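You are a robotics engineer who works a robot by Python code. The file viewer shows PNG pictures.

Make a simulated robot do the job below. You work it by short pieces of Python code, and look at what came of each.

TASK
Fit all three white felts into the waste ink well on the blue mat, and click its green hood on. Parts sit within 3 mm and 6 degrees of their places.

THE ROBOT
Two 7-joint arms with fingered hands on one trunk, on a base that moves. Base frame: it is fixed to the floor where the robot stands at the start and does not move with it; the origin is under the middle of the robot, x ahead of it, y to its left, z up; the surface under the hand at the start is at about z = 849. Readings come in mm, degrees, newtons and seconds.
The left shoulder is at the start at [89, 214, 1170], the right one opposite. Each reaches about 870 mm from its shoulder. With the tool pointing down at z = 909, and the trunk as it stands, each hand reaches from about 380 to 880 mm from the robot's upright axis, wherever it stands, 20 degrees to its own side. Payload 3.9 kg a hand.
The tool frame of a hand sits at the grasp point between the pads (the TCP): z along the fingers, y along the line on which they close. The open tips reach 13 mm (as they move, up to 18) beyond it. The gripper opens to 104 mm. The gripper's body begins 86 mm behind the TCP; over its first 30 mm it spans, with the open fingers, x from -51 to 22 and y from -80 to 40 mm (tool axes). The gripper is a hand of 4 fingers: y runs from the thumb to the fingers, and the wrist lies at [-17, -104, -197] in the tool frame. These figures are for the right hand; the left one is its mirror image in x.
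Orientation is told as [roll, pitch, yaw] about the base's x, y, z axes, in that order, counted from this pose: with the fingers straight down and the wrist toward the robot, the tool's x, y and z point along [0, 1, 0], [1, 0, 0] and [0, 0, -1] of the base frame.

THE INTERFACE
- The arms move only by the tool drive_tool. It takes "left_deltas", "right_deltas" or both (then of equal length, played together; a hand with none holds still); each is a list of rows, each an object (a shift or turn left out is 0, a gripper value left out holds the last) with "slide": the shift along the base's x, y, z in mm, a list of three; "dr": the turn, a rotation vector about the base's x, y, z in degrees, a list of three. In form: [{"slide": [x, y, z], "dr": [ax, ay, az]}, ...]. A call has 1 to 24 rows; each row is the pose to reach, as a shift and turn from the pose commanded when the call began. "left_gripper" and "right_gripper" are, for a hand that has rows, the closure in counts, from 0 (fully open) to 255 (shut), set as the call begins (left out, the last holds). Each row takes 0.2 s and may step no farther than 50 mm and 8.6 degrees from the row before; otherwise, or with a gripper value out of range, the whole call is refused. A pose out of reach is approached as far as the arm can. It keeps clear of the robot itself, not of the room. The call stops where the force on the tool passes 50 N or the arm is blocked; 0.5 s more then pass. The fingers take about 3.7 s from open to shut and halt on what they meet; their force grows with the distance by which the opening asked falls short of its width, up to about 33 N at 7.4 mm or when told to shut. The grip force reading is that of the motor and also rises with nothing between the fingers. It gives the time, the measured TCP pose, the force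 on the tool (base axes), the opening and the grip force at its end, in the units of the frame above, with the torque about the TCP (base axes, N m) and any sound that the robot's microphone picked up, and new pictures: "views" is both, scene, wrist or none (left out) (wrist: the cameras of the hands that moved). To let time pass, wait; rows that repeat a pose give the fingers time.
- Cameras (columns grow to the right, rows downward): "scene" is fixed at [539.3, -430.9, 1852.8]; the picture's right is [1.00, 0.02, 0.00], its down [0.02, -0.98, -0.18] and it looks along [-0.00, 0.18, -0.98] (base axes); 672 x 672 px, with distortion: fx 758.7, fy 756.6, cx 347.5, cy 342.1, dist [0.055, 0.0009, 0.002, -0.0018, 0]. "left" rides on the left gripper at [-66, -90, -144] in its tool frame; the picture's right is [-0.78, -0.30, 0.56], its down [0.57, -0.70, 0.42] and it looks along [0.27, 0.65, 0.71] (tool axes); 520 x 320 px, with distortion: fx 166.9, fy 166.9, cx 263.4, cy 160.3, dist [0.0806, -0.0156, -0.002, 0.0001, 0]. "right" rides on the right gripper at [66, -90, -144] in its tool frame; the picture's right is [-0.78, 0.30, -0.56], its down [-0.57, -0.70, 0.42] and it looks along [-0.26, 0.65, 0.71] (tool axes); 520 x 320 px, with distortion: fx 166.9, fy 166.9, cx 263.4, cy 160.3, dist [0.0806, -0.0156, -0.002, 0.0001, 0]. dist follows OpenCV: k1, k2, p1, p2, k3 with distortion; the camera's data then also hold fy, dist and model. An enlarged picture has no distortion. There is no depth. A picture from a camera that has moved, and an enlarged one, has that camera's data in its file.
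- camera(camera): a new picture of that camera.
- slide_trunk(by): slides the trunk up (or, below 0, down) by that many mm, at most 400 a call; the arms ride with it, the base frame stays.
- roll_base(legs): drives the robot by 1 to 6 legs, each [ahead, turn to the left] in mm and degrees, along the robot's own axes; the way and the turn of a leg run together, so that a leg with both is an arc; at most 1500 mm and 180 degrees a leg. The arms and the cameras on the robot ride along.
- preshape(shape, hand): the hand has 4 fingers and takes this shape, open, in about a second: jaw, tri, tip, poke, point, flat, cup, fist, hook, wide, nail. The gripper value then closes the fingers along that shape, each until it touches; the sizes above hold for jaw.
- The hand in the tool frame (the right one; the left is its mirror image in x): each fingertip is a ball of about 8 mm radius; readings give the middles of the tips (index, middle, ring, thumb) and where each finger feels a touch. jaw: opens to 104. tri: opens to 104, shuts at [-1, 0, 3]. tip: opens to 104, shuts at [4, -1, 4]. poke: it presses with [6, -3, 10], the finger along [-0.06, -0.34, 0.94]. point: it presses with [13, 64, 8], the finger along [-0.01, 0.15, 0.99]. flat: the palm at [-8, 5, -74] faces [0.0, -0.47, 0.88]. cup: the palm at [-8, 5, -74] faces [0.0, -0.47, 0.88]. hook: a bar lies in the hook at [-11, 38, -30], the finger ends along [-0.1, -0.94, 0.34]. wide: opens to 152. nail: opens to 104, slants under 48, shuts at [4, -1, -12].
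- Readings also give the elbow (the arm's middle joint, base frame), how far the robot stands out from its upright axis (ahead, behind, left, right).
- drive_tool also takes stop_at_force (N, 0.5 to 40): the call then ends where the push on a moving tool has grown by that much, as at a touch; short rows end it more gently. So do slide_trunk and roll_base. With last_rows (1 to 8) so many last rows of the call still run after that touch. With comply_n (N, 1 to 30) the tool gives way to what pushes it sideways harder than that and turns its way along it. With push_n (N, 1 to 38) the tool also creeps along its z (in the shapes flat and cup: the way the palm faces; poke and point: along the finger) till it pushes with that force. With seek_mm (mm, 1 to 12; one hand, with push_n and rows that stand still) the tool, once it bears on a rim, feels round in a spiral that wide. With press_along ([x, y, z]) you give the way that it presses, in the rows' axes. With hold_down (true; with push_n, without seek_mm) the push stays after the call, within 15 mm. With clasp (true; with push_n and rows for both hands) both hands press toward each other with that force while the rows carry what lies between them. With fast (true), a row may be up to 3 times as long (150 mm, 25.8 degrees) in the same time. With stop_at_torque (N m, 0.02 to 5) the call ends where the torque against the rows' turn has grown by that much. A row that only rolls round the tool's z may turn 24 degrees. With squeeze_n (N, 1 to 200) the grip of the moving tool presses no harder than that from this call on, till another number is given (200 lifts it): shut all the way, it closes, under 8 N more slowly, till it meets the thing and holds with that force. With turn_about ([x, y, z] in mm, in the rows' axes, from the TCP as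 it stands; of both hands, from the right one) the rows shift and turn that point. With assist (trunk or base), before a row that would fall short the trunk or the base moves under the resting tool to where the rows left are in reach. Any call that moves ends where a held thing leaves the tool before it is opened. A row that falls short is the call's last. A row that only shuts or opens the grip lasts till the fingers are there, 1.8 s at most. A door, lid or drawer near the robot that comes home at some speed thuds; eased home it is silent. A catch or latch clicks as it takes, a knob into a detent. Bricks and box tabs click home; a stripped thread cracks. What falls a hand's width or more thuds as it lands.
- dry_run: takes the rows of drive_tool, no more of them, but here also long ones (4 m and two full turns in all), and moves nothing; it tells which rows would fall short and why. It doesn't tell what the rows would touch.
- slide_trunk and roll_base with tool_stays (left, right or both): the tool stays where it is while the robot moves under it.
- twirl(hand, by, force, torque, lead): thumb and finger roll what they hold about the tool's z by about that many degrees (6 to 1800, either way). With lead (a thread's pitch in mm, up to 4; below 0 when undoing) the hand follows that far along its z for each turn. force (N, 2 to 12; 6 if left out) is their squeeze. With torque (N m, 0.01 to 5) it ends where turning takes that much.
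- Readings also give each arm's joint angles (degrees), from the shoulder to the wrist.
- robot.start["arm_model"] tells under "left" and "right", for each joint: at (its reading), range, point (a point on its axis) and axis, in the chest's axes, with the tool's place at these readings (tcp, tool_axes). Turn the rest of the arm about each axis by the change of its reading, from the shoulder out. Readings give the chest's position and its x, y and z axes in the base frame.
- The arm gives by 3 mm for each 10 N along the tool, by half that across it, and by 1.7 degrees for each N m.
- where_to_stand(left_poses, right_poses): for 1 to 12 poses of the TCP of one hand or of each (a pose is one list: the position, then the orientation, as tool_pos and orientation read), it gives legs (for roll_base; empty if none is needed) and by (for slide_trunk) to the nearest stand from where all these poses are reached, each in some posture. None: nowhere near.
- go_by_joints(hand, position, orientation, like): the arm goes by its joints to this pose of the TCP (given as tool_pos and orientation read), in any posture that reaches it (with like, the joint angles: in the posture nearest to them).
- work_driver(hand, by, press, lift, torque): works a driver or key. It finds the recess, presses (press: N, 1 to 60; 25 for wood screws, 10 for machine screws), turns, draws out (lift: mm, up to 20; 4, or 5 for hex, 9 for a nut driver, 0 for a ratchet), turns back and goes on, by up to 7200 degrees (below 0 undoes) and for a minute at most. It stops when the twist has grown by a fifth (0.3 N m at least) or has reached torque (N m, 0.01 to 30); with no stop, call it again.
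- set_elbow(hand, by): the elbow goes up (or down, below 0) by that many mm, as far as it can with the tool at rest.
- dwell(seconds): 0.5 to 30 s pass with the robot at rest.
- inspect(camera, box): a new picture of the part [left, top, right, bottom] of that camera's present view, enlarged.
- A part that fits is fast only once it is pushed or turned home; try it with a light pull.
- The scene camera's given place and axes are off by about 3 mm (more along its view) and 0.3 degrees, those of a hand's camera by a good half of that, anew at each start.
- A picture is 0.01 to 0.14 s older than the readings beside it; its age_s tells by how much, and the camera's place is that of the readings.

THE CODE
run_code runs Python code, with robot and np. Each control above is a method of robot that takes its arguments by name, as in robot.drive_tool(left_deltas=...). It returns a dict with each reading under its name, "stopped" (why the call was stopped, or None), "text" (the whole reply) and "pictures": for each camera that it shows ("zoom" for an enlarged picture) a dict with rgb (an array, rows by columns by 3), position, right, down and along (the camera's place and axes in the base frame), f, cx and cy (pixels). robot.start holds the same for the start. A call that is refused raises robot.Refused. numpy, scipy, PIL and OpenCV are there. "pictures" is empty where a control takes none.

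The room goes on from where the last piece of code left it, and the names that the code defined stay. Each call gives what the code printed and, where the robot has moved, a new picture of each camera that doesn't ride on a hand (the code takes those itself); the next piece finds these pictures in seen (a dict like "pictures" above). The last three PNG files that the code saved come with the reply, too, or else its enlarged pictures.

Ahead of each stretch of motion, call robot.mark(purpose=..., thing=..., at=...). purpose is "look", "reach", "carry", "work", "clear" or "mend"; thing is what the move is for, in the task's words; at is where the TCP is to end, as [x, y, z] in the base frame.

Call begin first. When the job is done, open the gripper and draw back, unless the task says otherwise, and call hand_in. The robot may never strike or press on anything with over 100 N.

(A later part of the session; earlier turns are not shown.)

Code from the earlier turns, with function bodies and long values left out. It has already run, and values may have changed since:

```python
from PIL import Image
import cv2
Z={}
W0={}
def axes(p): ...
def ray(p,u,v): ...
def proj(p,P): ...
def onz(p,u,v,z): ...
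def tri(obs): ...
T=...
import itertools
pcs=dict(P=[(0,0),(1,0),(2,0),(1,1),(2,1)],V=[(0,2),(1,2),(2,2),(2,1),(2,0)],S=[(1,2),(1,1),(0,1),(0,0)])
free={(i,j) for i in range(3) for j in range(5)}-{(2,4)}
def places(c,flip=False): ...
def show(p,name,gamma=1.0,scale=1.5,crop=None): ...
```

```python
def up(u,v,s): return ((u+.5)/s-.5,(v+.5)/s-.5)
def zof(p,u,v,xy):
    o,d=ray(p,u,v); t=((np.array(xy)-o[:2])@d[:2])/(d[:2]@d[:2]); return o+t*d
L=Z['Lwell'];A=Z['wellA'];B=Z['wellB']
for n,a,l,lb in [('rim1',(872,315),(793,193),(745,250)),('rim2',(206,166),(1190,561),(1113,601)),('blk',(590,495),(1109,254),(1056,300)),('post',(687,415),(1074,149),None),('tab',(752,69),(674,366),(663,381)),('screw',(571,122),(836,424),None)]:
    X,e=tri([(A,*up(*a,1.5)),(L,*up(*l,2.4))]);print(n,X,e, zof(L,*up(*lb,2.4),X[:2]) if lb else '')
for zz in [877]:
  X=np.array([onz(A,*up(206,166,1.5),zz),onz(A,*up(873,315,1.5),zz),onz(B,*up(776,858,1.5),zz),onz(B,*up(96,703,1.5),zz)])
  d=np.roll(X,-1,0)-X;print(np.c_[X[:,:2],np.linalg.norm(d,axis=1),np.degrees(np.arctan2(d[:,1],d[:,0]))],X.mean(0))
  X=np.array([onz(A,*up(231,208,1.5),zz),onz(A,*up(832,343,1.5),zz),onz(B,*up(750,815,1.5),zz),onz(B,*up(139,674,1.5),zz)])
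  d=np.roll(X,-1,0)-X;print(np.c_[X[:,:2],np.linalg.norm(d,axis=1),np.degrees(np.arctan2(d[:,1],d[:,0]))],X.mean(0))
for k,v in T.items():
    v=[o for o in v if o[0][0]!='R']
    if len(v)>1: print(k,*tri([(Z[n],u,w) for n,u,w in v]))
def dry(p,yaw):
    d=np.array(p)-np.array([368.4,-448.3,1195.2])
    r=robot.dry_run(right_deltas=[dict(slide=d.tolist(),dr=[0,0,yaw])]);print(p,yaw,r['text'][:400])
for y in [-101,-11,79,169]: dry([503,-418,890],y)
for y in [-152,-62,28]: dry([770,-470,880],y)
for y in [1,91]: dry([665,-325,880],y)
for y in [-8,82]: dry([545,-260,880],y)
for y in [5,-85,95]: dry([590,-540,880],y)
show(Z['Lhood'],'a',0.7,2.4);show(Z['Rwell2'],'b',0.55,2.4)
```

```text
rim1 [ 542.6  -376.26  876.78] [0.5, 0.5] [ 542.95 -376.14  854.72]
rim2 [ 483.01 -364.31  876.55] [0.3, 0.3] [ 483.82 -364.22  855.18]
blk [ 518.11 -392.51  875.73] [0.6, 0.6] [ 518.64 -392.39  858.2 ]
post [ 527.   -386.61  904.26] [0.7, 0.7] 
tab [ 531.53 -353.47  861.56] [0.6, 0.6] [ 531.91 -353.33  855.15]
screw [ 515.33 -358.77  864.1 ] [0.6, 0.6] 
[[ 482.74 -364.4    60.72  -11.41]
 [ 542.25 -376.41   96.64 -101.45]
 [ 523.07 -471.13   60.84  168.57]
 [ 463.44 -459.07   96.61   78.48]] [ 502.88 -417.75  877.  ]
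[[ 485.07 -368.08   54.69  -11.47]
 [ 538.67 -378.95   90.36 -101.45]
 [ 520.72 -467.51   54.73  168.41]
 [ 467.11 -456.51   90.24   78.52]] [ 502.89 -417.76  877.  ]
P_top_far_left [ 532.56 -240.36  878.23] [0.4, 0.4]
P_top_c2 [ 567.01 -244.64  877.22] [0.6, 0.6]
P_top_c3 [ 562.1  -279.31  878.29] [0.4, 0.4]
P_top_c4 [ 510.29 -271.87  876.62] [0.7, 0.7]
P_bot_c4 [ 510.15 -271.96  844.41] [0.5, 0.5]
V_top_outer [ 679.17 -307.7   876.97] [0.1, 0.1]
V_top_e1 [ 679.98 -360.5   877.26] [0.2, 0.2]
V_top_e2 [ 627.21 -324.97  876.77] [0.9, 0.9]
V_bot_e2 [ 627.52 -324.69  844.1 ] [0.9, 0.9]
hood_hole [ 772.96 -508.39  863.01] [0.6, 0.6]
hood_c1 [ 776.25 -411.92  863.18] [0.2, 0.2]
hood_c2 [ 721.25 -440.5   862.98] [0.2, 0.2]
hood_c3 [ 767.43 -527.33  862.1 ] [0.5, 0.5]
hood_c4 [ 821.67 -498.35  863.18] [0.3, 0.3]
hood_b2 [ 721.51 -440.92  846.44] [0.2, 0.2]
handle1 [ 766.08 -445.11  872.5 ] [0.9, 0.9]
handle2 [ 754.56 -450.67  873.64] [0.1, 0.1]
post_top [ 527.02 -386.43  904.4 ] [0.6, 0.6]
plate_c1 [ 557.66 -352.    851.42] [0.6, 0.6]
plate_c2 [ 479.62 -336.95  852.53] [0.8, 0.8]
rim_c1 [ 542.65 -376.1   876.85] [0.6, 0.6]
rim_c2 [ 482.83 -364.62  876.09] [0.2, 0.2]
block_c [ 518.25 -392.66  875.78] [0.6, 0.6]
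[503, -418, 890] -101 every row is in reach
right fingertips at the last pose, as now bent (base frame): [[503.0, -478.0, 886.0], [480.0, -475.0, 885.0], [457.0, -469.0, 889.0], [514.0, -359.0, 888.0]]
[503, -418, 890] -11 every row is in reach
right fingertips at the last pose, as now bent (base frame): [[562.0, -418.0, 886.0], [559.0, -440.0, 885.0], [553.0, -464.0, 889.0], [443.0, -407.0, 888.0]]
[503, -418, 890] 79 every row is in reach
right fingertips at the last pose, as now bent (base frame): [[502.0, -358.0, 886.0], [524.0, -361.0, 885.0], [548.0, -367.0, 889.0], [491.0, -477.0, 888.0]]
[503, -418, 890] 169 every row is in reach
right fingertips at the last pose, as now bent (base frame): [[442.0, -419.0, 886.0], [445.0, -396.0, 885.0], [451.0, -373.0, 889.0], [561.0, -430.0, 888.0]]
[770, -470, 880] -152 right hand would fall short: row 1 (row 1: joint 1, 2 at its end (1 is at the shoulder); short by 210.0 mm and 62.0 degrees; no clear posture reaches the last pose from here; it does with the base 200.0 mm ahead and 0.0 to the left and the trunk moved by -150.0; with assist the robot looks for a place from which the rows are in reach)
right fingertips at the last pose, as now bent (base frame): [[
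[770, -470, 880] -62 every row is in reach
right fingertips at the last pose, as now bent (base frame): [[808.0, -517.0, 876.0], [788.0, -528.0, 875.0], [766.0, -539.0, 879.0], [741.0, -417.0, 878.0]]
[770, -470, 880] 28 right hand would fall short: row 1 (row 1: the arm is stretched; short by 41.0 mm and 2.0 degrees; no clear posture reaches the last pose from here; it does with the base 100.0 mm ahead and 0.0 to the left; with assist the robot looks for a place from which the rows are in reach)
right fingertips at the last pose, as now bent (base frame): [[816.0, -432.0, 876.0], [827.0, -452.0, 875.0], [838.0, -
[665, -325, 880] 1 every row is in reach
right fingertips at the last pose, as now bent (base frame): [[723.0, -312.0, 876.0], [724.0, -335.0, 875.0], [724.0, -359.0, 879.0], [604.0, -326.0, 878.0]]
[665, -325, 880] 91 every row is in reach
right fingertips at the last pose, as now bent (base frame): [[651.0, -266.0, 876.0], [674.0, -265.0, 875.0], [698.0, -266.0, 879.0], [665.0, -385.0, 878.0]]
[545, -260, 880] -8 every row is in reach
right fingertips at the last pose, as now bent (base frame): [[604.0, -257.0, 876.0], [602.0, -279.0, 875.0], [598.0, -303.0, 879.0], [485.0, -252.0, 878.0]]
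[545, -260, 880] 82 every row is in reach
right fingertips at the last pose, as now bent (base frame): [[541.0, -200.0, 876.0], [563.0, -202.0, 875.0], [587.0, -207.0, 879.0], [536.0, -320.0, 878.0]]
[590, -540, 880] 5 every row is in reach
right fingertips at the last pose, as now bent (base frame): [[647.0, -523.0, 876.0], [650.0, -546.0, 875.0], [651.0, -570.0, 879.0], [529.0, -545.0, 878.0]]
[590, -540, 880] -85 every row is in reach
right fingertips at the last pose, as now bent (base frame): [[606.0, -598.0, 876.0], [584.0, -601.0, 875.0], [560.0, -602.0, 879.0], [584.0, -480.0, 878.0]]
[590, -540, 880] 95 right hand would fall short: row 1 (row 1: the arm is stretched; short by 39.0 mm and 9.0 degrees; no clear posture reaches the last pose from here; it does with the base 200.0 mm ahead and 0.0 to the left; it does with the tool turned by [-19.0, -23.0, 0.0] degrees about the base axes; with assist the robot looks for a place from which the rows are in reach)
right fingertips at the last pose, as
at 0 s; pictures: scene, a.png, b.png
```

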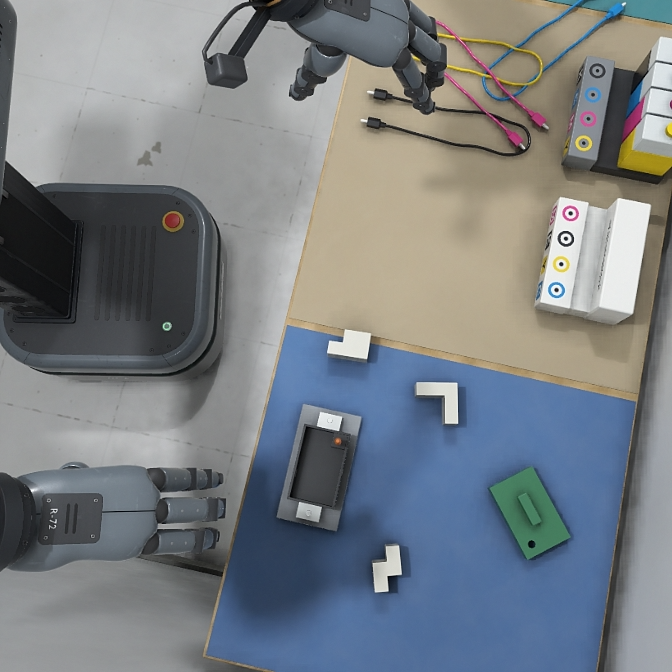

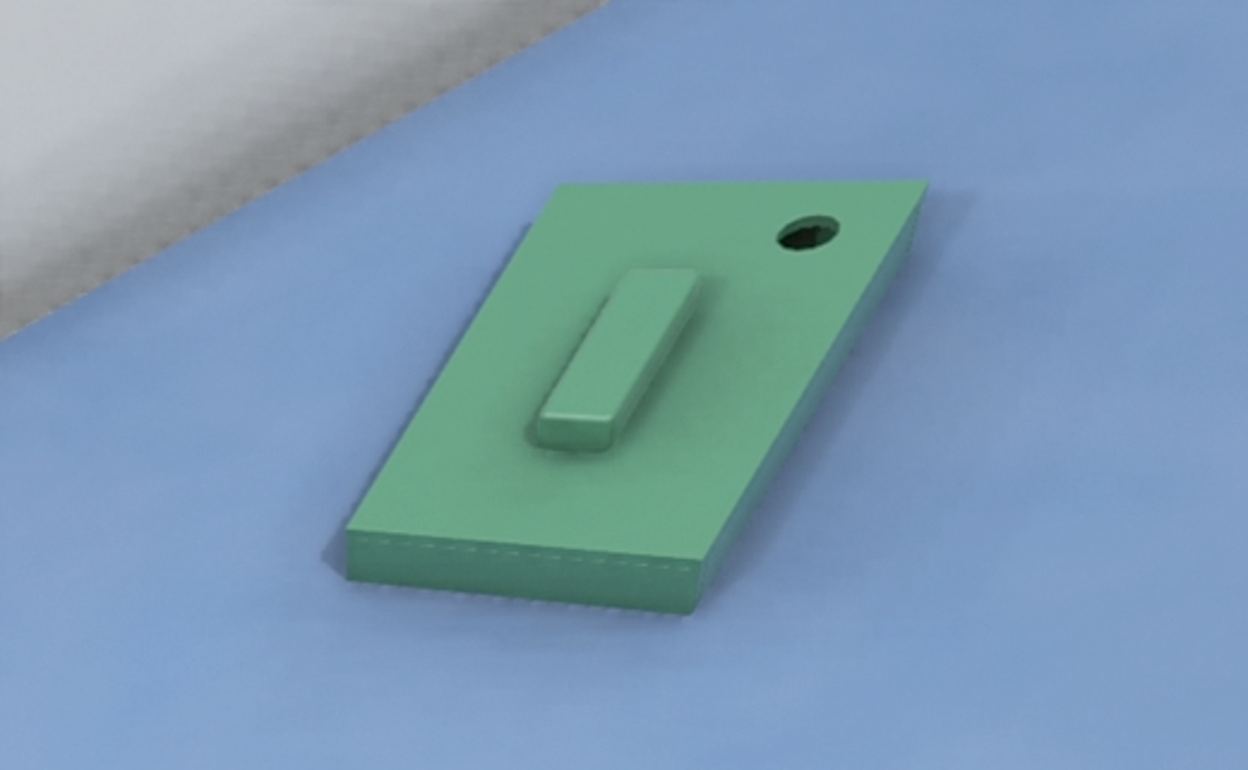

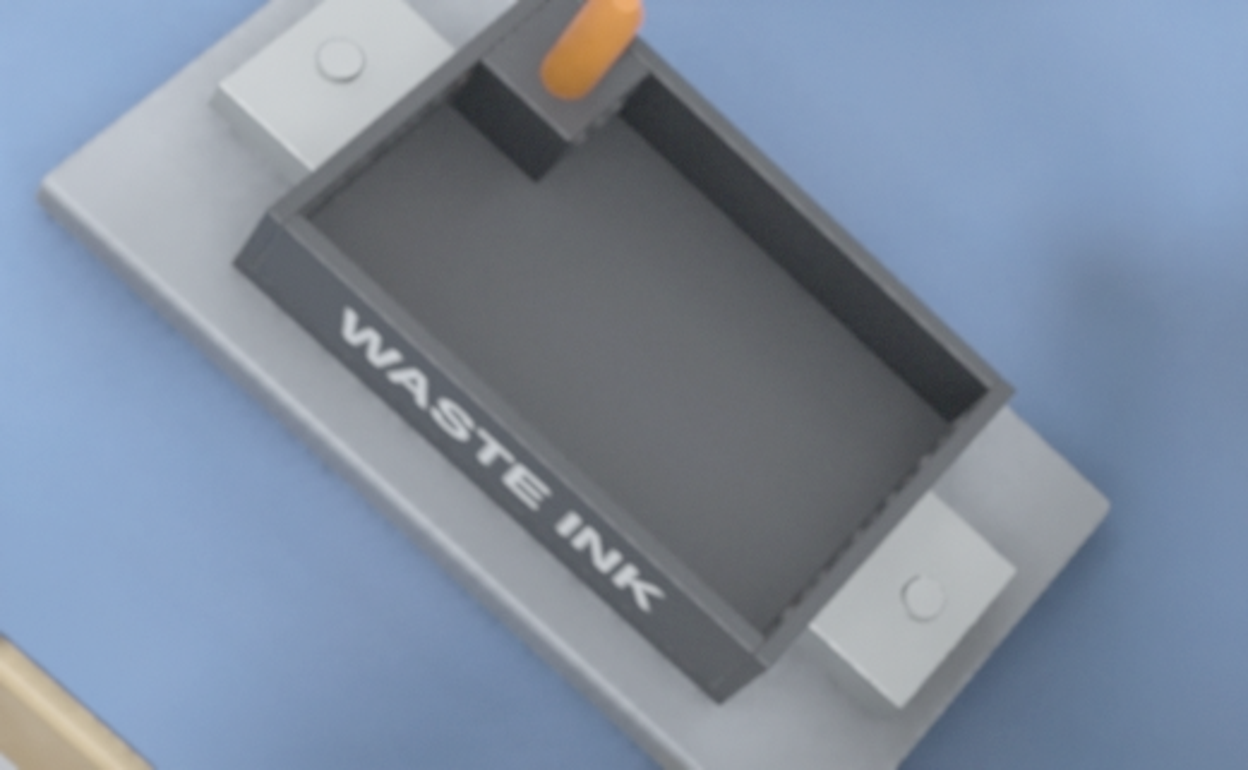

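```python
from scipy.spatial.transform import Rotation as Ro
R0=np.array([[0,1,0],[1,0,0],[0,0,-1.]]).T
def Rof(o): return Ro.from_euler('xyz',o,degrees=True).as_matrix()@R0
def Rz(a): return Ro.from_euler('z',a,degrees=True).as_matrix()
cmd=dict(p=np.array([368.4,-448.3,1195.2]),o=np.array([0,0,0.]))
LOG=[]
def rep(r):
    global last
    last=r;LOG.append((cmd['p'].copy(),cmd['o'].copy(),r))
    print('t',r['time'],'stopped',r['stopped'],'cmd',cmd['p'],cmd['o'])
    for l in r['text'].split('\n'):
        if not l.startswith(('left_','time','stands','chest ax','robot x')): print('  ',l)
def rows_of(poses):
    Rc=Ro.from_euler('xyz',cmd['o'],degrees=True)
    return [dict(slide=(np.array(p)-cmd['p']).tolist(),dr=(Ro.from_euler('xyz',o,degrees=True)*Rc.inv()).as_rotvec(degrees=True).tolist()) for p,o in poses]
def play(poses,**kw):
    r=robot.drive_tool(right_deltas=rows_of(poses),**kw)
    if r['stopped']:
        cmd['p']=np.array(r['right_tool_pos'],float);cmd['o']=np.array(r['right_orientation'],float)
    else:
        cmd['p']=np.array(poses[-1][0],float);cmd['o']=np.array(poses[-1][1],float)
    rep(r);return r
def plan(ctrl,o,vmax=42,wmax=8.2,nmin=3,r0=0.,r1=1.):
    # Bezier through control points, eased; the turn runs between r0 and r1 of the way
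    C=np.array([cmd['p']]+[np.array(c,float) for c in ctrl]);o=np.array(o,float)
    def bez(t):
        Q=C.copy()
        while len(Q)>1: Q=Q[:-1]*(1-t)+Q[1:]*t
        return Q[0]
    ts=np.linspace(0,1,300);Pp=np.array([bez(t) for t in ts]);s=np.r_[0,np.cumsum(np.linalg.norm(np.diff(Pp,axis=0),axis=1))]+ts*1e-6;s/=s[-1]
    def ease(t,a=0.25):
        t=min(max(t,0),1);v=1/(1-a)
        return v*t*t/(2*a) if t<a else (1-v*(1-t)**2/(2*a) if t>1-a else v*(t-a/2))
    for n in range(nmin,25):
        ps=[(bez(np.interp(ease(k/n,.3),s,ts)),cmd['o']+(o-cmd['o'])*ease((k/n-r0)/(r1-r0),.12)) for k in range(n+1)]
        if all(np.linalg.norm(a[0]-b[0])<=vmax and np.linalg.norm(a[1]-b[1])<=wmax for a,b in zip(ps,ps[1:])): return ps[1:]
    raise Exception('too long')
def cnt(w): return int(round(255*(1-w/104)))
def shot(n,box,cam='right'):
    p=robot.inspect(camera=cam,box=[int(b) for b in box])['pictures']['zoom'];p['tcp']=np.array(last['right_tool_pos']);p['ori']=np.array(last['right_orientation']);p['cmd']=(cmd['p'].copy(),cmd['o'].copy());Z[n]=p;return p
ps=plan([[600,-360,1090],[671.2,-339.5,990],[671.2,-339.5,915]],[0,0,0.8])
print(len(ps),robot.dry_run(right_deltas=rows_of(ps))['text'])
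robot.mark(purpose='reach',thing='white felt (V-shaped)',at=[671.2,-339.5,883])
rep(robot.preshape(shape='tri',hand='right'))
r=play(ps,right_gripper=cnt(42),views='wrist')
Z['w1']=r['pictures']['right'];show(Z['w1'],'a',1,2)
show(shot('V1',[180,150,310,230]),'b',1,2)
```

```text
16 every row is in reach
right fingertips at the last pose, as now bent (base frame): [[729.0, -327.0, 911.0], [731.0, -350.0, 910.0], [730.0, -374.0, 914.0], [610.0, -341.0, 913.0]]
t 0.9 stopped None cmd [ 368.4 -448.3 1195.2] [0. 0. 0.]
   right_tool_pos: [368.4, -448.3, 1195.2]
   right_orientation: [0.0, 0.1, 0.0]
   right_wrist_force: [0.1, 0.1, 0.4]
   right_torque: [0.01, -0.02, 0.0]
   right_width: 103.8
   right_grip_force: 0.1
   right_shape: tri
   right_fingertips: [[12.0, 59.1, 3.5], [-11.9, 60.2, 4.0], [-29.0, -7.4, -50.8], [-0.5, -59.9, 0.8]]
   right_joint angles: [3.2, 73.2, 56.1, 125.4, 89.8, -115.2, 23.9]
   right_elbow: [95.9, -509.2, 1081.8]
   trunk travel left (down, up): [-595.0, 345.0]
   chest position: [0.0, -0.6, 1142.0]
t 4.5 stopped None cmd [ 671.2 -339.5  915. ] [0.  0.  0.8]
   right_tool_pos: [670.2, -339.9, 913.7]
   right_orientation: [0.0, 0.1, 0.5]
   right_wrist_force: [0.3, 0.6, -0.2]
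   right_torque: [0.0, -0.03, 0.04]
   right_width: 42.0
   right_grip_force: 0.1
   right_shape: tri
   right_fingertips: [[8.7, 28.9, 3.0], [-11.0, 29.5, 4.0], [-30.0, -6.7, -54.5], [0.0, -30.1, 1.9]]
   right_joint angles: [38.2, 63.8, -33.6, 96.0, 53.4, -64.6, 33.7]
   right_elbow: [230.8, -456.5, 1060.7]
   right joints allow a turn about the tool's z of: [130.0, -90.0]
   trunk travel left (down, up): [-595.0, 345.0]
   chest position: [0.8, -1.1, 1142.1]
at 5 s; pictures: scene, a.png, b.png
```

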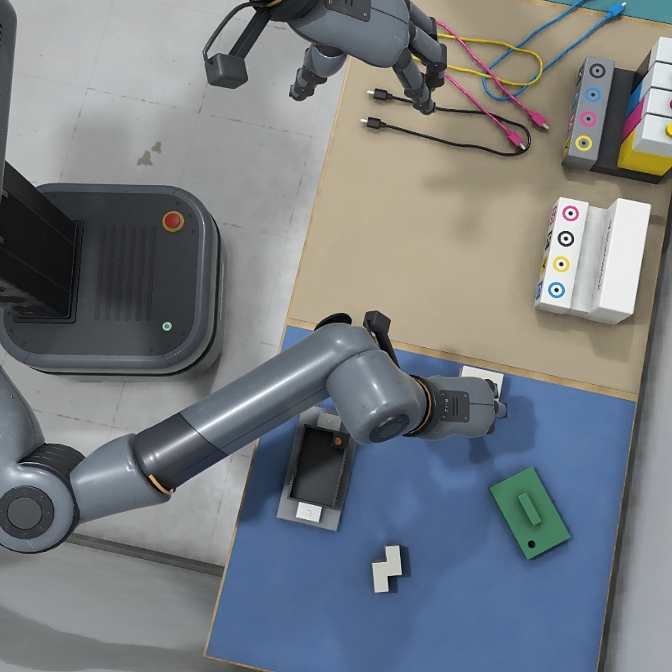

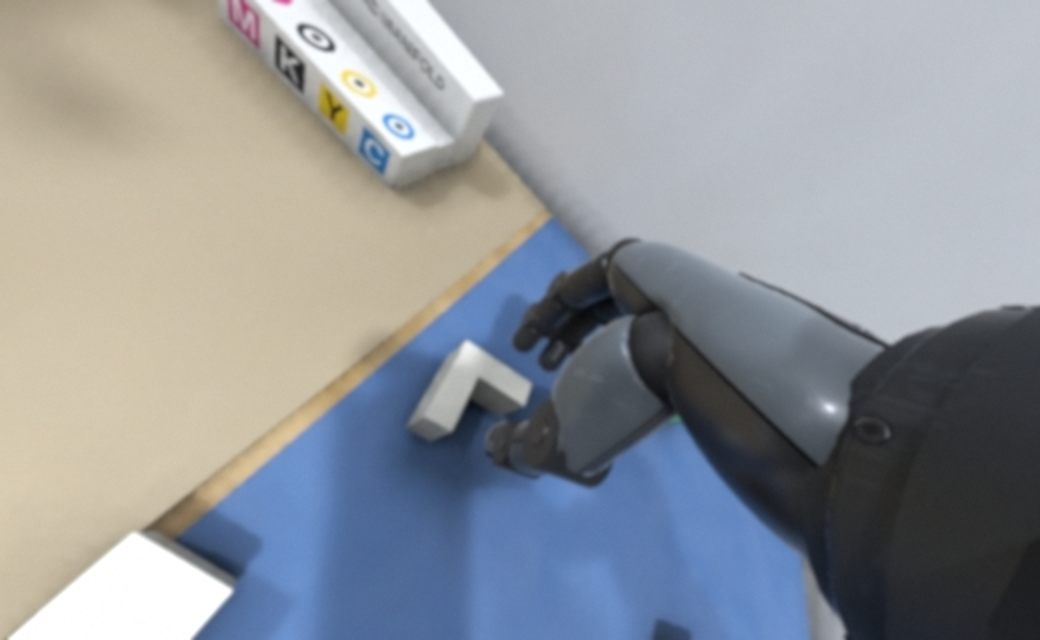

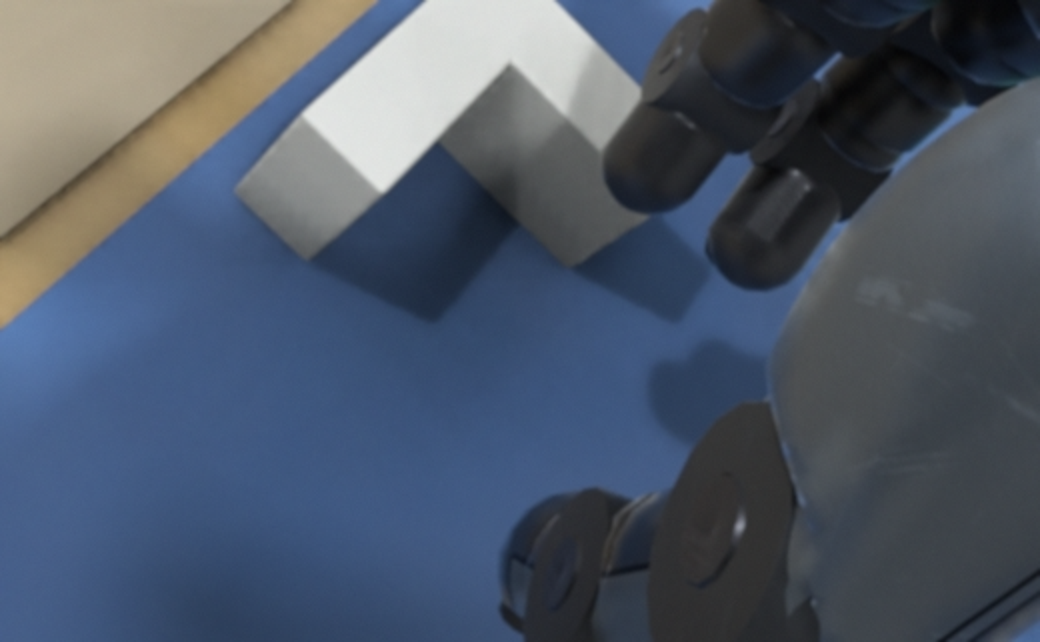

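```python
r=robot.camera(camera='right');Z['w2']=r['pictures']['right'];print(r['text'])
show(Z['w2'],'a',1,2)
show(shot('Vs2',[425,335,537,447],'scene'),'b',1,1.5)
show(shot('VL2',[340,80,470,160],'left'),'c',1,2)
print(proj(Z['w1'],[[679.2,-307.8,879],[626.4,-324.7,879],[662.4,-324.7,879]])*2)
```

```text
taken
[[451.27 363.02]
 [430.94 464.25]
 [462.47 401.87]]
at 5 s; pictures: a.png, b.png, c.png
```

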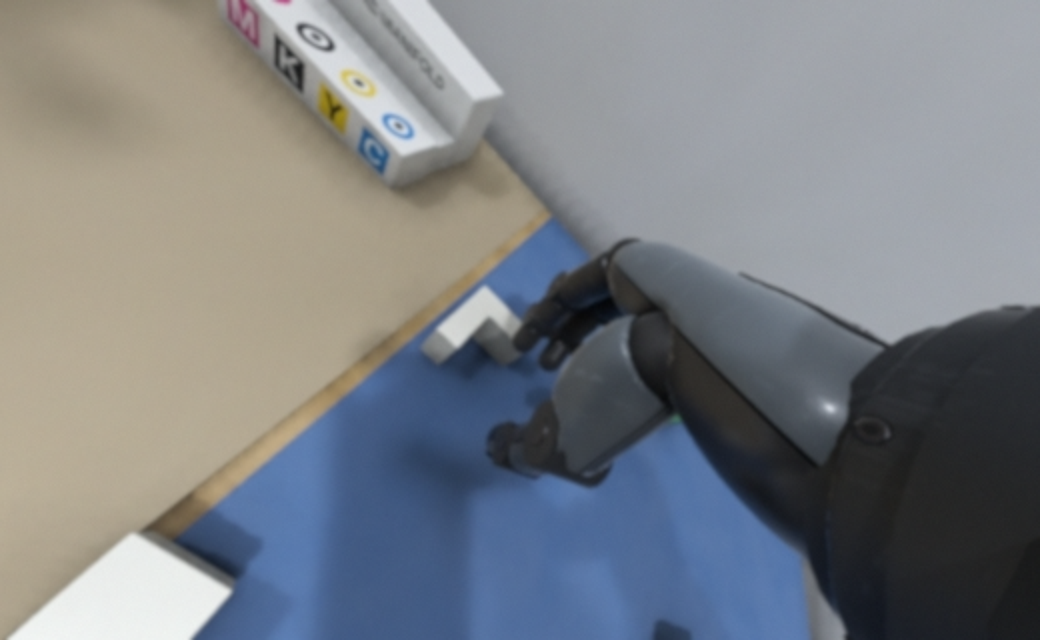

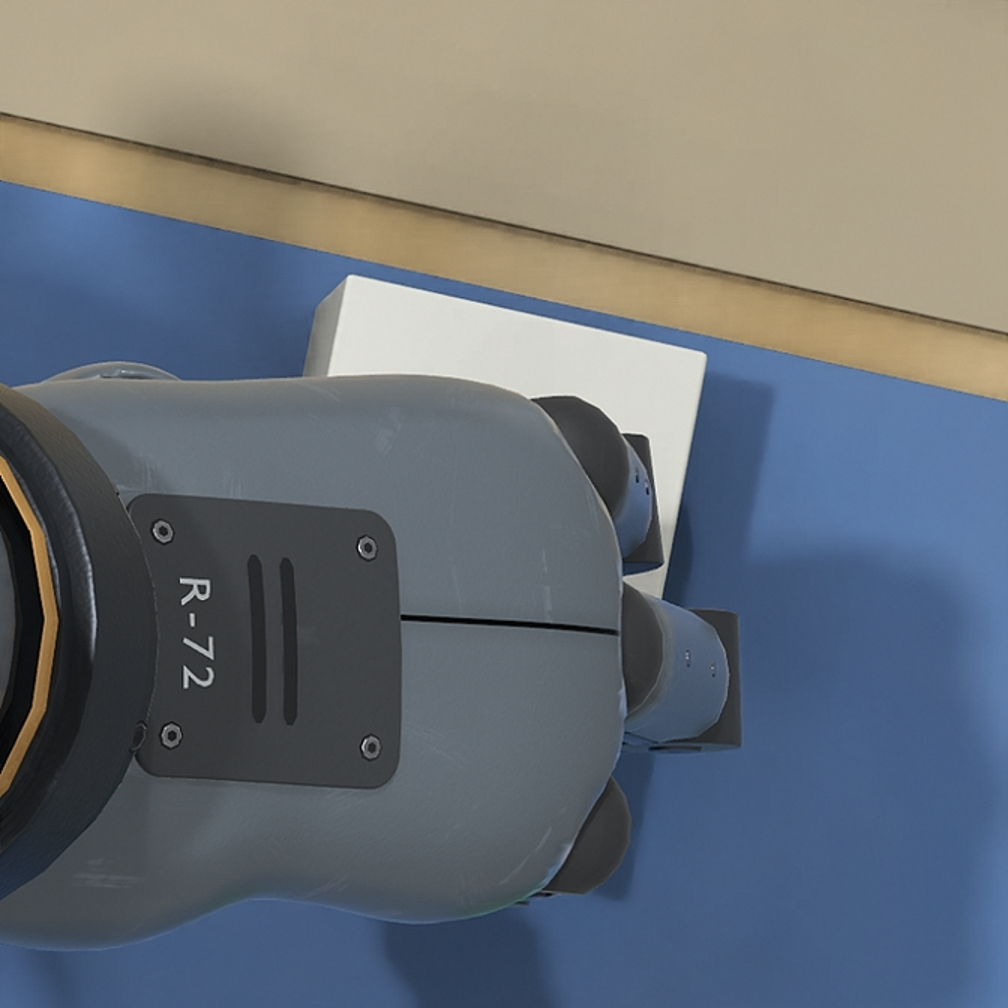

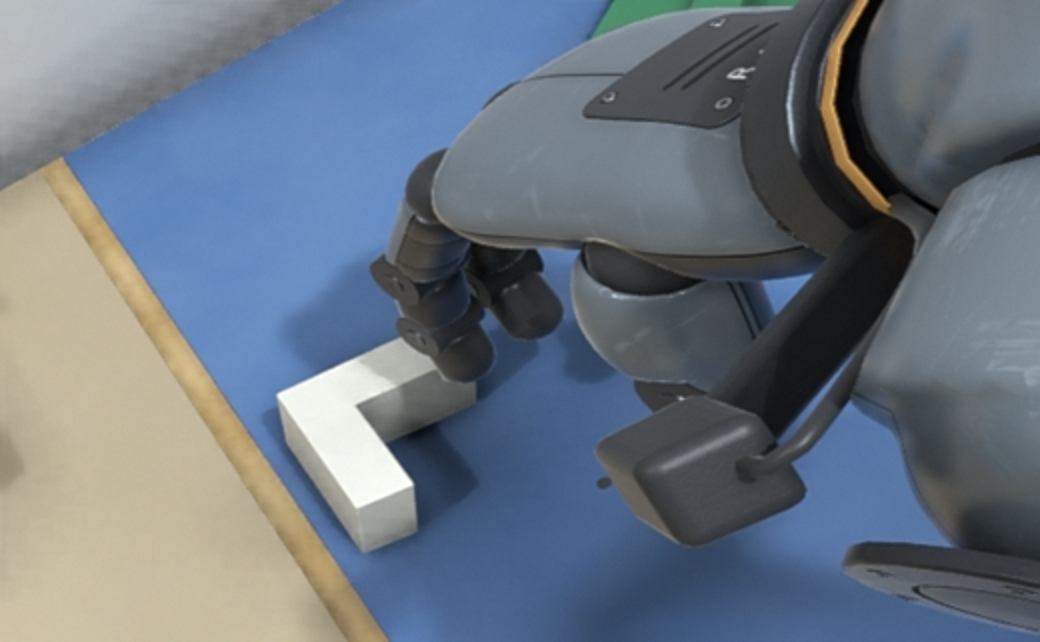

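```python
from scipy.optimize import least_squares
from scipy.ndimage import map_coordinates,gaussian_filter
g=0.6
# outlines in the well's frame (ccw)
POLY=dict(V=np.array([(-27+g,-45+g),(27-g,-45+g),(27-g,9-g),(9+g,9-g),(9+g,-27-g),(-27+g,-27-g)]),
 P=np.array([(-27+g,-27+g),(9-g,-27+g),(9-g,9-g),(-9-g,9-g),(-9-g,27-g),(-27+g,27-g)]),
 S=np.array([(-9+g,9+g),(27-g,9+g),(27-g,27-g),(9-g,27-g),(9-g,45-g),(-27+g,45-g),(-27+g,27+g),(-9+g,27+g)]))
def inside(poly,z0,z1,Q,m=0.):
    Q=np.asarray(Q);x,y=Q[...,0],Q[...,1];c=np.zeros(x.shape,bool)
    for a,b in zip(poly,np.roll(poly,-1,0)):
        if a[1]!=b[1]: c^=((a[1]>y)!=(b[1]>y))&(x<(b[0]-a[0])*(y-a[1])/(b[1]-a[1])+a[0])
    return c&(Q[...,2]>z0)&(Q[...,2]<z1)
def prism_samples(poly,z0,z1,cam,r=0.7,step=1.5,trim=2.,bottom=True,vert=True):
    # points on the visible edges (object frame) and their directions
    out=[];n=len(poly);E=[]
    for i in range(n):
        a,b,c=poly[i],poly[(i+1)%n],poly[(i+2)%n];d=(b-a)/np.linalg.norm(b-a);d2=(c-b)/np.linalg.norm(c-b)
        N=np.array([d[1],-d[0],0]);N2=np.array([d2[1],-d2[0],0])
        E.append((np.r_[a,z1],np.r_[b,z1],N,np.array([0,0,1.]),1,f't{i}'))
        if bottom:E.append((np.r_[a,z0],np.r_[b,z0],N,np.array([0,0,-1.]),1,f'b{i}'))
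        if vert and d[0]*d2[1]-d[1]*d2[0]>0:E.append((np.r_[b,z0],np.r_[b,z1],N,N2,1,f'v{(i+1)%n}'))
    for a,b,n1,n2,cv,nm in E:
        Ln=np.linalg.norm(b-a);d=(b-a)/Ln
        for s in np.arange(trim,Ln-trim+1e-6,step):
            q=a+d*s;w=cam-q;w/=np.linalg.norm(w);v1,v2=n1@w>0.02,n2@w>0.02
            if not(v1 or v2):continue
            if inside(poly,z0,z1,q+np.outer(np.arange(1,70,1.),w)+0.05*(n1+n2)).any():continue
            ax=q-r*(n1+n2)
            if v1 and v2: m=(n1+n2)/2**.5
            else:
                m=np.cross(d,w);m/=np.linalg.norm(m);m*=np.sign(m@(n1+n2))
            out.append((ax+r*m,d,nm))
    return out
def find_edges(p,Pw,Dw,rad=6,thr=2.0,sig=1.0,gamma=0.7,mask=None):
    key=('_im',sig,gamma)
    if key not in p: p[key]=gaussian_filter(255*(p['rgb']/255.)**gamma,(sig,sig,0))
    im=p[key];uv=proj(p,Pw);t=proj(p,Pw+Dw*0.5)-uv;t/=np.linalg.norm(t,axis=1)[:,None];nn=np.c_[-t[:,1],t[:,0]]
    s=np.arange(-rad,rad+.01,0.25);res=[];H,Wd=im.shape[:2]
    for i in range(len(uv)):
        if not(rad<uv[i,0]<Wd-rad-1 and rad<uv[i,1]<H-rad-1):continue
        if mask is not None and mask[int(uv[i,1]),int(uv[i,0])]:continue
        G=uv[i]+s[:,None,None]*nn[i]+np.arange(-2,3)[None,:,None]*t[i]
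        pr=np.stack([map_coordinates(im[...,c],[G[...,1],G[...,0]],order=1).mean(1) for c in range(3)],1)
        gr=np.linalg.norm(gaussian_filter(pr,(2,0),order=(1,0),mode='nearest'),axis=1)*4
        k=gr.argmax()
        if 1<k<len(s)-2 and gr[k]>thr:
            o=0.5*(gr[k-1]-gr[k+1])/(gr[k-1]-2*gr[k]+gr[k+1])
            res.append((i,*(uv[i]+(s[k]+o*.25)*nn[i]),*nn[i]))
    return np.array(res).reshape(-1,5)
def Tm(x): return Ro.from_euler('xyz',x[3:6],degrees=True).as_matrix(),np.array(x[:3],float)
def pmask(p,polys):
    m=np.zeros(p['rgb'].shape[:2],np.uint8)
    for q in polys: cv2.fillPoly(m,[np.array(q,np.int32)],1)
    return m>0
def fit(pics,sampler,x0,sig,rads=(10,5,3),xp=None,thr=2.0,gamma=0.7):
    x=np.array(x0,float);xp=x.copy() if xp is None else np.array(xp,float);sig=np.array(sig,float)
    for rad in rads:
        obs=[]
        for p in pics:
            R,t=Tm(x);S=sampler(R.T@(p['position']-t));Pl=np.array([s[0] for s in S]);Dl=np.array([s[1] for s in S])
            e=find_edges(p,Pl@R.T+t,Dl@R.T,rad,thr=thr,gamma=gamma,mask=p.get('mask'));ii=e[:,0].astype(int)
            obs.append((p,Pl[ii],e[:,1:3],e[:,3:5],[S[i][2] for i in ii]))
        def res(x):
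            R,t=Tm(x)
            return np.concatenate([((proj(p,Pl@R.T+t)-uv)*n).sum(1) for p,Pl,uv,n,_ in obs])
        for it in range(4):
            w=1/np.sqrt(1+(res(x)/(max(rad/4,0.6) if it else rad))**2)
            so=least_squares(lambda x:np.r_[w*res(x),(x-xp)/sig],x);x=so.x
    rr=res(x);sd=np.sqrt(np.diag(np.linalg.inv(so.jac.T@so.jac)))
    print('fit',x,'sd',sd,'n',len(rr),'med',np.median(abs(rr)).round(2))
    return x,obs
def overlay(name,items,scale=2.4,gamma=0.7):
    p=items[0][1][0];a=(255*(p['rgb']/255.)**gamma).astype(np.uint8);a=cv2.resize(a,None,fx=scale,fy=scale,interpolation=cv2.INTER_CUBIC)
    for x,(p,Pl,uv,n,_) in items:
        R,t=Tm(x)
        for q in uv: cv2.circle(a,tuple(np.round((q+.5)*scale-.5).astype(int).tolist()),2,(0,200,0),-1)
        for q in proj(p,Pl@R.T+t): cv2.circle(a,tuple(np.round((q+.5)*scale-.5).astype(int).tolist()),1,(255,0,0),-1)
    Image.fromarray(a).save(name+'.png')
FH=31.
def felt(k): return lambda c:prism_samples(POLY[k],-FH,0,c)
a=onz(Z['Vs2'],*up(349,275,1.5),878);b=onz(Z['Vs2'],*up(707,352,1.5),878);yaw=np.degrees(np.arctan2(*(b-a)[1::-1]));print(a,b,yaw)
x0=np.r_[b-Rz(yaw+90)@np.r_[POLY['V'][1],0],0,0,yaw+90]
p=shot('V2',[200,136,287,190]);show(p,'c',0.7,2.4)
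print(proj(p,np.c_[POLY['V'],np.zeros(6)]@Tm(x0)[0].T+x0[:3])*2.4)
tips=np.array(last['right_fingertips'])@Rof(last['right_orientation']).T+last['right_tool_pos']
print(proj(Z['V1'],tips)*2, proj(Z['VL2'],tips)*2)
for n in ['V1','V2','w1','w2']: print(Z[n]['position'],Z[n]['along'],Rof(last['right_orientation']).T@(Z[n]['position']-last['right_tool_pos']))
```

```text
[ 687.08 -285.34  878.  ] [ 738.59 -295.54  878.  ] -11.210396543015989
[[903.09 486.36]
 [528.91 115.11]
 [177.83 434.62]
 [324.78 573.27]
 [558.02 331.26]
 [825.3  592.7 ]]
[[ 640.26  161.88]
 [ 740.92  234.82]
 [1122.27  408.43]
 [ 548.98  570.82]] [[470.73 340.05]
 [533.31 298.92]
 [733.14 185.82]
 [674.95 438.  ]]
[ 581.  -276.2 1057.6] [ 0.65 -0.26 -0.72] [  64.48  -88.89 -143.75]
[ 581.  -276.2 1057.6] [ 0.65 -0.26 -0.72] [  64.48  -88.89 -143.75]
[ 581.  -276.2 1057.7] [ 0.65 -0.26 -0.72] [  64.48  -88.89 -143.85]
[ 581.  -276.2 1057.6] [ 0.65 -0.26 -0.72] [  64.48  -88.89 -143.75]
at 5 s; pictures: c.png
```

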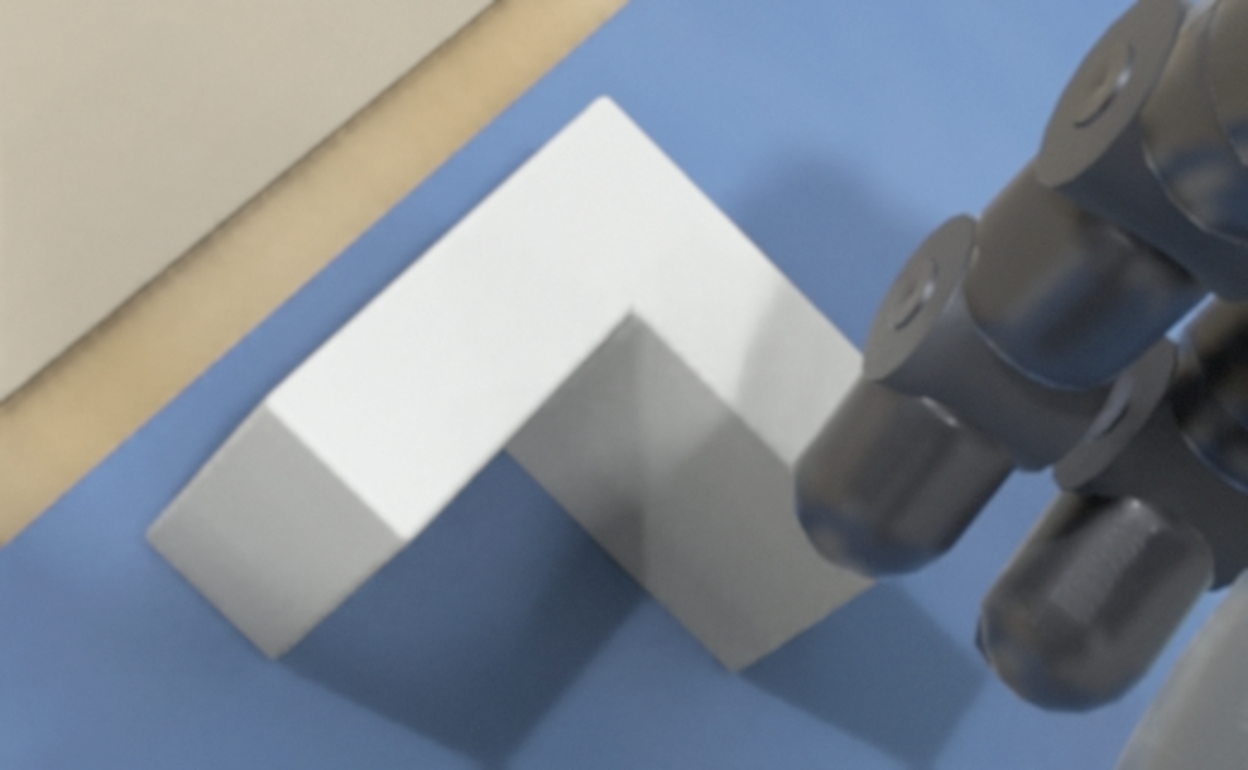

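```python
def campose(p): return axes(p).T,np.array(p['position'],float)
def rv(v): return Ro.from_rotvec(v,degrees=True).as_matrix()
def lg(R): return Ro.from_matrix(R).as_rotvec(degrees=True)
U,_,Vt=np.linalg.svd(np.array([[-0.78,0.30,-0.56],[-0.57,-0.70,0.42],[-0.26,0.65,0.71]]).T);MR=U@Vt;Mt=np.array([66,-90,-144.])
PAR={};PRI={}
def addp(n,v,s): PAR[n]=np.array(v,float);PRI[n]=(np.array(v,float),np.ones(len(v))*np.array(s,float))
addp('scene',[0]*6,[3,3,4.5,.3,.3,.3]);addp('left',[0]*6,[2,2,2.5,.25,.25,.25])
addp('Mb',[0]*6,[3,3,3,1,1,1]);addp('Me',[0]*6,[1.7,1.7,2,.18,.18,.18]);addp('c0',[0]*6,[1,1,1,.2,.2,.2])
addp('tab',[849],[1.5]);addp('FH',[31],[3])
ST={};PST={}
def station(k,p,c,tcp,ori,names):
    ST[k]=dict(cam=campose(p),c=(np.array(c[0],float),np.array(c[1],float)),r=(np.array(tcp,float),np.array(ori,float)));addp(k,[0]*6,[50]*6)
    for n in names:PST[n]=k
def tcp_of(k,P=PAR): c=ST[k]['c'];return rv(P[k][3:])@Rof(c[1]),c[0]+P[k][:3]
def corr(n,P=PAR):
    p=Z[n];k=PST[n];q=dict(p)
    if k in('scene','left'):
        R,t=campose(p if k=='scene' else W0['left']);R=rv(P[k][3:])@R;t=t+P[k][:3]
    else:
        Rt,tt=tcp_of(k,P);R=Rt@rv(P['Mb'][3:]+P['Me'][3:])@MR;t=tt+Rt@(Mt+P['Mb'][:3]+P['Me'][:3])
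    q.update(position=t,right=R[:,0],down=R[:,1],along=R[:,2]);return q
for n in ['P','V','f3','well','wellA','wellB','wellF','hood','Vs2']:PST[n]='scene'
for n in ['LPV','Lhood','Lwell','VL2']:PST[n]='left'
station('s0',Z['RPV'],([368.4,-448.3,1195.2],[0,0,0]),[368.4,-448.3,1195.2],[0,.1,0],['RPV','RS','Rwell','Rwell2'])
station('s1',Z['V2'],Z['V2']['cmd'],Z['V2']['tcp'],Z['V2']['ori'],['V1','V2','w2'])
print(Z['VL2']['position'],Z['VL2']['along'],W0['left']['position'],W0['left']['along'])
OBS=[] # (picture, function of params -> point, uv, sigma px)
def freept(name,obs,s=1.2):
    addp(name,tri([(Z[n],u,v) for n,u,v in obs])[0],[100]*3)
    for n,u,v in obs: OBS.append((n,lambda P,name=name:P[name],(u,v),s))
def feltpt(name,k,i,top,obs,s=1.2):
    for n,u,v in obs: OBS.append((n,lambda P,i=i,top=top:np.r_[P[name][:2],P['tab'][0]+top*P['FH'][0]]+Rz(P[name][2])@np.r_[POLY[k][i],0],(u,v),s))
addp('V0',[635,-334,90.8],[50]*3);addp('V1',[x0[0],x0[1],78.8],[50]*3);addp('P0',[539,-250,82.3],[50]*3);addp('S0',[563,-543,-84.7],[50]*3)
feltpt('V0','V',1,1,[('V',533,139),('RPV',332,86),('LPV',178,66)])
feltpt('V0','V',0,1,[('V',540,533),('RPV',384,126),('LPV',245,23)])
feltpt('V0','V',3,1,[('V',141,263),('RPV',313,136),('LPV',257,97)])
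feltpt('V0','V',3,0,[('V',121,287),('RPV',304,155),('LPV',253,117)])
feltpt('V1','V',1,1,[('Vs2',*up(707,352,1.5)),('V2',*up(605,92,2.4)),('VL2',*up(276,395,2))])
feltpt('V1','V',2,1,[('Vs2',*up(349,275,1.5)),('V2',*up(267,400,2.4)),('VL2',*up(357,509,2))])
feltpt('V1','V',3,1,[('V2',*up(403,543,2.4)),('VL2',*up(414,485,2))])
feltpt('V1','V',4,1,[('V2',*up(632,310,2.4)),('VL2',*up(357,405,2))])
feltpt('V1','V',2,0,[('V2',*up(143,538,2.4)),('VL2',*up(364,553,2))])
feltpt('V1','V',3,0,[('V2',*up(273,662,2.4)),('VL2',*up(418,531,2))])
feltpt('V1','V',5,0,[('V2',*up(735,674,2.4)),('VL2',*up(477,404,2))])
feltpt('P0','P',1,1,[('P',538,204),('RPV',174,117),('LPV',215,225)])
feltpt('P0','P',0,1,[('P',500,452),('RPV',213,152),('LPV',274,203)])
feltpt('P0','P',5,1,[('P',116,393),('RPV',152,192),('LPV',337,278)])
feltpt('P0','P',5,0,[('P',123,431),('RPV',148,212),('LPV',329,290)])
feltpt('P0','P',1,1,[('w2',*up(136,531,2))],1);feltpt('P0','P',0,1,[('w2',*up(234,591,2))],1)
feltpt('S0','S',5,1,[('f3',456,149),('RS',241,221)]);feltpt('S0','S',1,1,[('f3',249,542)]);feltpt('S0','S',4,1,[('f3',478,393),('RS',276,241)]);feltpt('S0','S',2,1,[('f3',367,532),('RS',289,269)])
for k in ['hood_hole','hood_c1','hood_c2','hood_c3','hood_c4','post_top','rim_c1','rim_c2','block_c']: freept(k,T[k])
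def tippt(n,st,tip,uv,s): OBS.append((n,lambda P:tcp_of(st,P)[1]+tcp_of(st,P)[0]@np.array(tip),uv,s))
ft=last['right_fingertips']
tippt('V2','s1',ft[0],up(885,486,2.4),3);tippt('V2','s1',ft[1],up(1068,624,2.4),3);tippt('V1','s1',ft[3],up(562,562,2),5)
tippt('VL2','s1',ft[0],up(466,354,2),1.5);tippt('VL2','s1',ft[1],up(533,312,2),1.5)
EXTRA=[]
def ba(verbose=True):
    ks=list(PAR);ix=np.cumsum([0]+[len(PAR[k]) for k in ks])
    def un(x): return {k:x[a:b] for k,a,b in zip(ks,ix,ix[1:])}
    def res(x,only=False):
        P=un(x);C={n:corr(n,P) for n in {o[0] for o in OBS}};r=[]
        for n,f,uv,s in OBS:
            e=(proj(C[n],f(P))[0]-uv)/s;r.append(e if only else e/(1+(e@e)/9)**.25)
        if only:return np.array(r)
        for k in ks:r.append((P[k]-PRI[k][0])/PRI[k][1])
        for k,s in ST.items():
            R,t=tcp_of(k,P)
            r+=[(P[k]-P['c0'])/[.6,.6,.6,.2,.2,.2],(t-s['r'][0])/.7,lg(R@Rof(s['r'][1]).T)/.15,
                (t+R@(Mt+P['Mb'][:3])-s['cam'][1])/.7,lg(R@rv(P['Mb'][3:])@MR@s['cam'][0].T)/.15]
        for f in EXTRA:r.append(f(P))
        return np.concatenate(r)
    so=least_squares(res,np.concatenate([PAR[k] for k in ks]),max_nfev=12);PAR.update(un(so.x));SD=un(np.sqrt(np.diag(np.linalg.inv(so.jac.T@so.jac))))
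    if verbose:
        for k in ks:print(k,PAR[k],'+-',SD[k])
    e=res(so.x,True);print('rms',np.sqrt((e**2).mean()),[(o[0],np.round(o[2]),r) for o,r in zip(OBS,e) if np.linalg.norm(r)>2.5])
import time;t=time.time();ba();print(time.time()-t)
```

```text
[ 459.8 -145.4 1345. ] [ 0.65  0.27 -0.71] [ 459.5 -145.2 1345.2] [ 0.65  0.27 -0.71]
scene [ 2.36 -3.09  3.15  0.08 -0.06 -0.14] +- [2.24 2.28 1.38 0.13 0.13 0.12]
left [ 0.94 -0.76  0.72 -0.24 -0.26 -0.07] +- [1.29 1.34 1.42 0.16 0.15 0.13]
Mb [-1.23  0.34  1.42 -0.06  0.02  0.12] +- [0.67 0.67 0.66 0.13 0.14 0.14]
Me [ 1.23 -0.28  0.32 -0.01  0.07 -0.03] +- [0.8  0.88 1.02 0.12 0.13 0.13]
c0 [-0.41 -0.14 -0.59 -0.    0.06 -0.09] +- [0.53 0.53 0.54 0.13 0.13 0.13]
tab [849.91] +- [0.98]
FH [31.09] +- [0.36]
s0 [-0.19 -0.08 -0.54 -0.01 -0.03  0.  ] +- [0.49 0.49 0.5  0.11 0.11 0.11]
s1 [-0.78 -0.26 -0.84  0.01  0.19 -0.28] +- [0.49 0.5  0.5  0.11 0.11 0.11]
V0 [ 638.65 -336.88   90.67] +- [0.83 0.72 0.19]
V1 [ 693.9  -314.72   78.3 ] +- [0.85 0.7  0.24]
P0 [ 543.23 -251.54   82.07] +- [0.83 0.76 0.2 ]
S0 [ 566.83 -545.36  -84.44] +- [0.94 0.83 0.24]
hood_hole [ 775.53 -510.93  867.27] +- [1.03 0.86 1.48]
hood_c1 [ 779.43 -414.54  866.79] +- [0.99 0.81 1.5 ]
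hood_c2 [ 724.32 -442.92  866.51] +- [0.95 0.79 1.45]
hood_c3 [ 769.9  -529.64  867.02] +- [1.05 0.87 1.52]
hood_c4 [ 824.2  -500.88  868.18] +- [1.09 0.89 1.55]
post_top [ 530.03 -388.35  907.49] +- [0.83 0.79 1.22]
rim_c1 [ 545.71 -378.19  879.98] +- [0.85 0.8  1.29]
rim_c2 [ 485.94 -366.4   879.9 ] +- [0.84 0.84 1.3 ]
block_c [ 521.28 -394.51  879.1 ] +- [0.85 0.82 1.28]
rms 0.7021063879987358 [('RPV', array([313, 136]), array([2.61, 0.17]))]
4.612252950668335
at 5 s; pictures: none, as the robot has not moved
```

```python
FH=31.
def objpt(name,uv): return (np.r_[PAR[name][:2],0]+Rz(PAR[name][2])@np.r_[uv,0])[:2]
off=np.array([-0.6,-0.2,-0.7])
gp=np.r_[objpt('V1',[-5,-36.2]),879.0]-off;gy=PAR['V1'][2]-90+0.2
print(gp,gy)
robot.mark(purpose='reach',thing='white felt (V-shaped)',at=gp.tolist())
ps=plan([gp+[0,0,40],gp+[0,0,32],gp+[0,0,25],gp],[0,0,gy],vmax=16)
for p,o in ps:print(p-gp)
r=play(ps,right_gripper=cnt(34))
show(shot('V3',[190,160,298,226]),'a',0.7,2.4)
```

```text
[ 728.93 -326.75  879.7 ] -11.502480546398164
[-54.54 -12.04  35.55]
[-44.97  -9.93  36.17]
[-30.14  -6.65  36.57]
[-14.85  -3.28  35.48]
[-2.01 -0.44 28.04]
[-0.03 -0.01 13.1 ]
[-0.   -0.    3.27]
[0. 0. 0.]
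t 6.8 stopped None cmd [ 728.93 -326.75  879.7 ] [  0.    0.  -11.5]
   right_tool_pos: [728.0, -326.4, 878.5]
   right_orientation: [0.0, 0.1, -11.8]
   right_wrist_force: [0.4, -1.0, 0.0]
   right_torque: [0.0, -0.05, 0.02]
   right_width: 34.6
   right_grip_force: 0.1
   right_shape: tri
   right_fingertips: [[9.3, 23.5, 3.9], [-11.1, 24.8, 4.2], [-30.0, -6.7, -54.5], [0.0, -24.6, 3.5]]
   right_joint angles: [46.7, 50.9, -40.6, 78.9, 41.8, -65.2, 44.0]
   right_elbow: [283.3, -406.6, 1045.4]
   right joints allow a turn about the tool's z of: [80.0, -70.0]
   trunk travel left (down, up): [-595.0, 345.0]
   chest position: [0.9, -1.1, 1142.1]
at 7 s; pictures: scene, a.png
```

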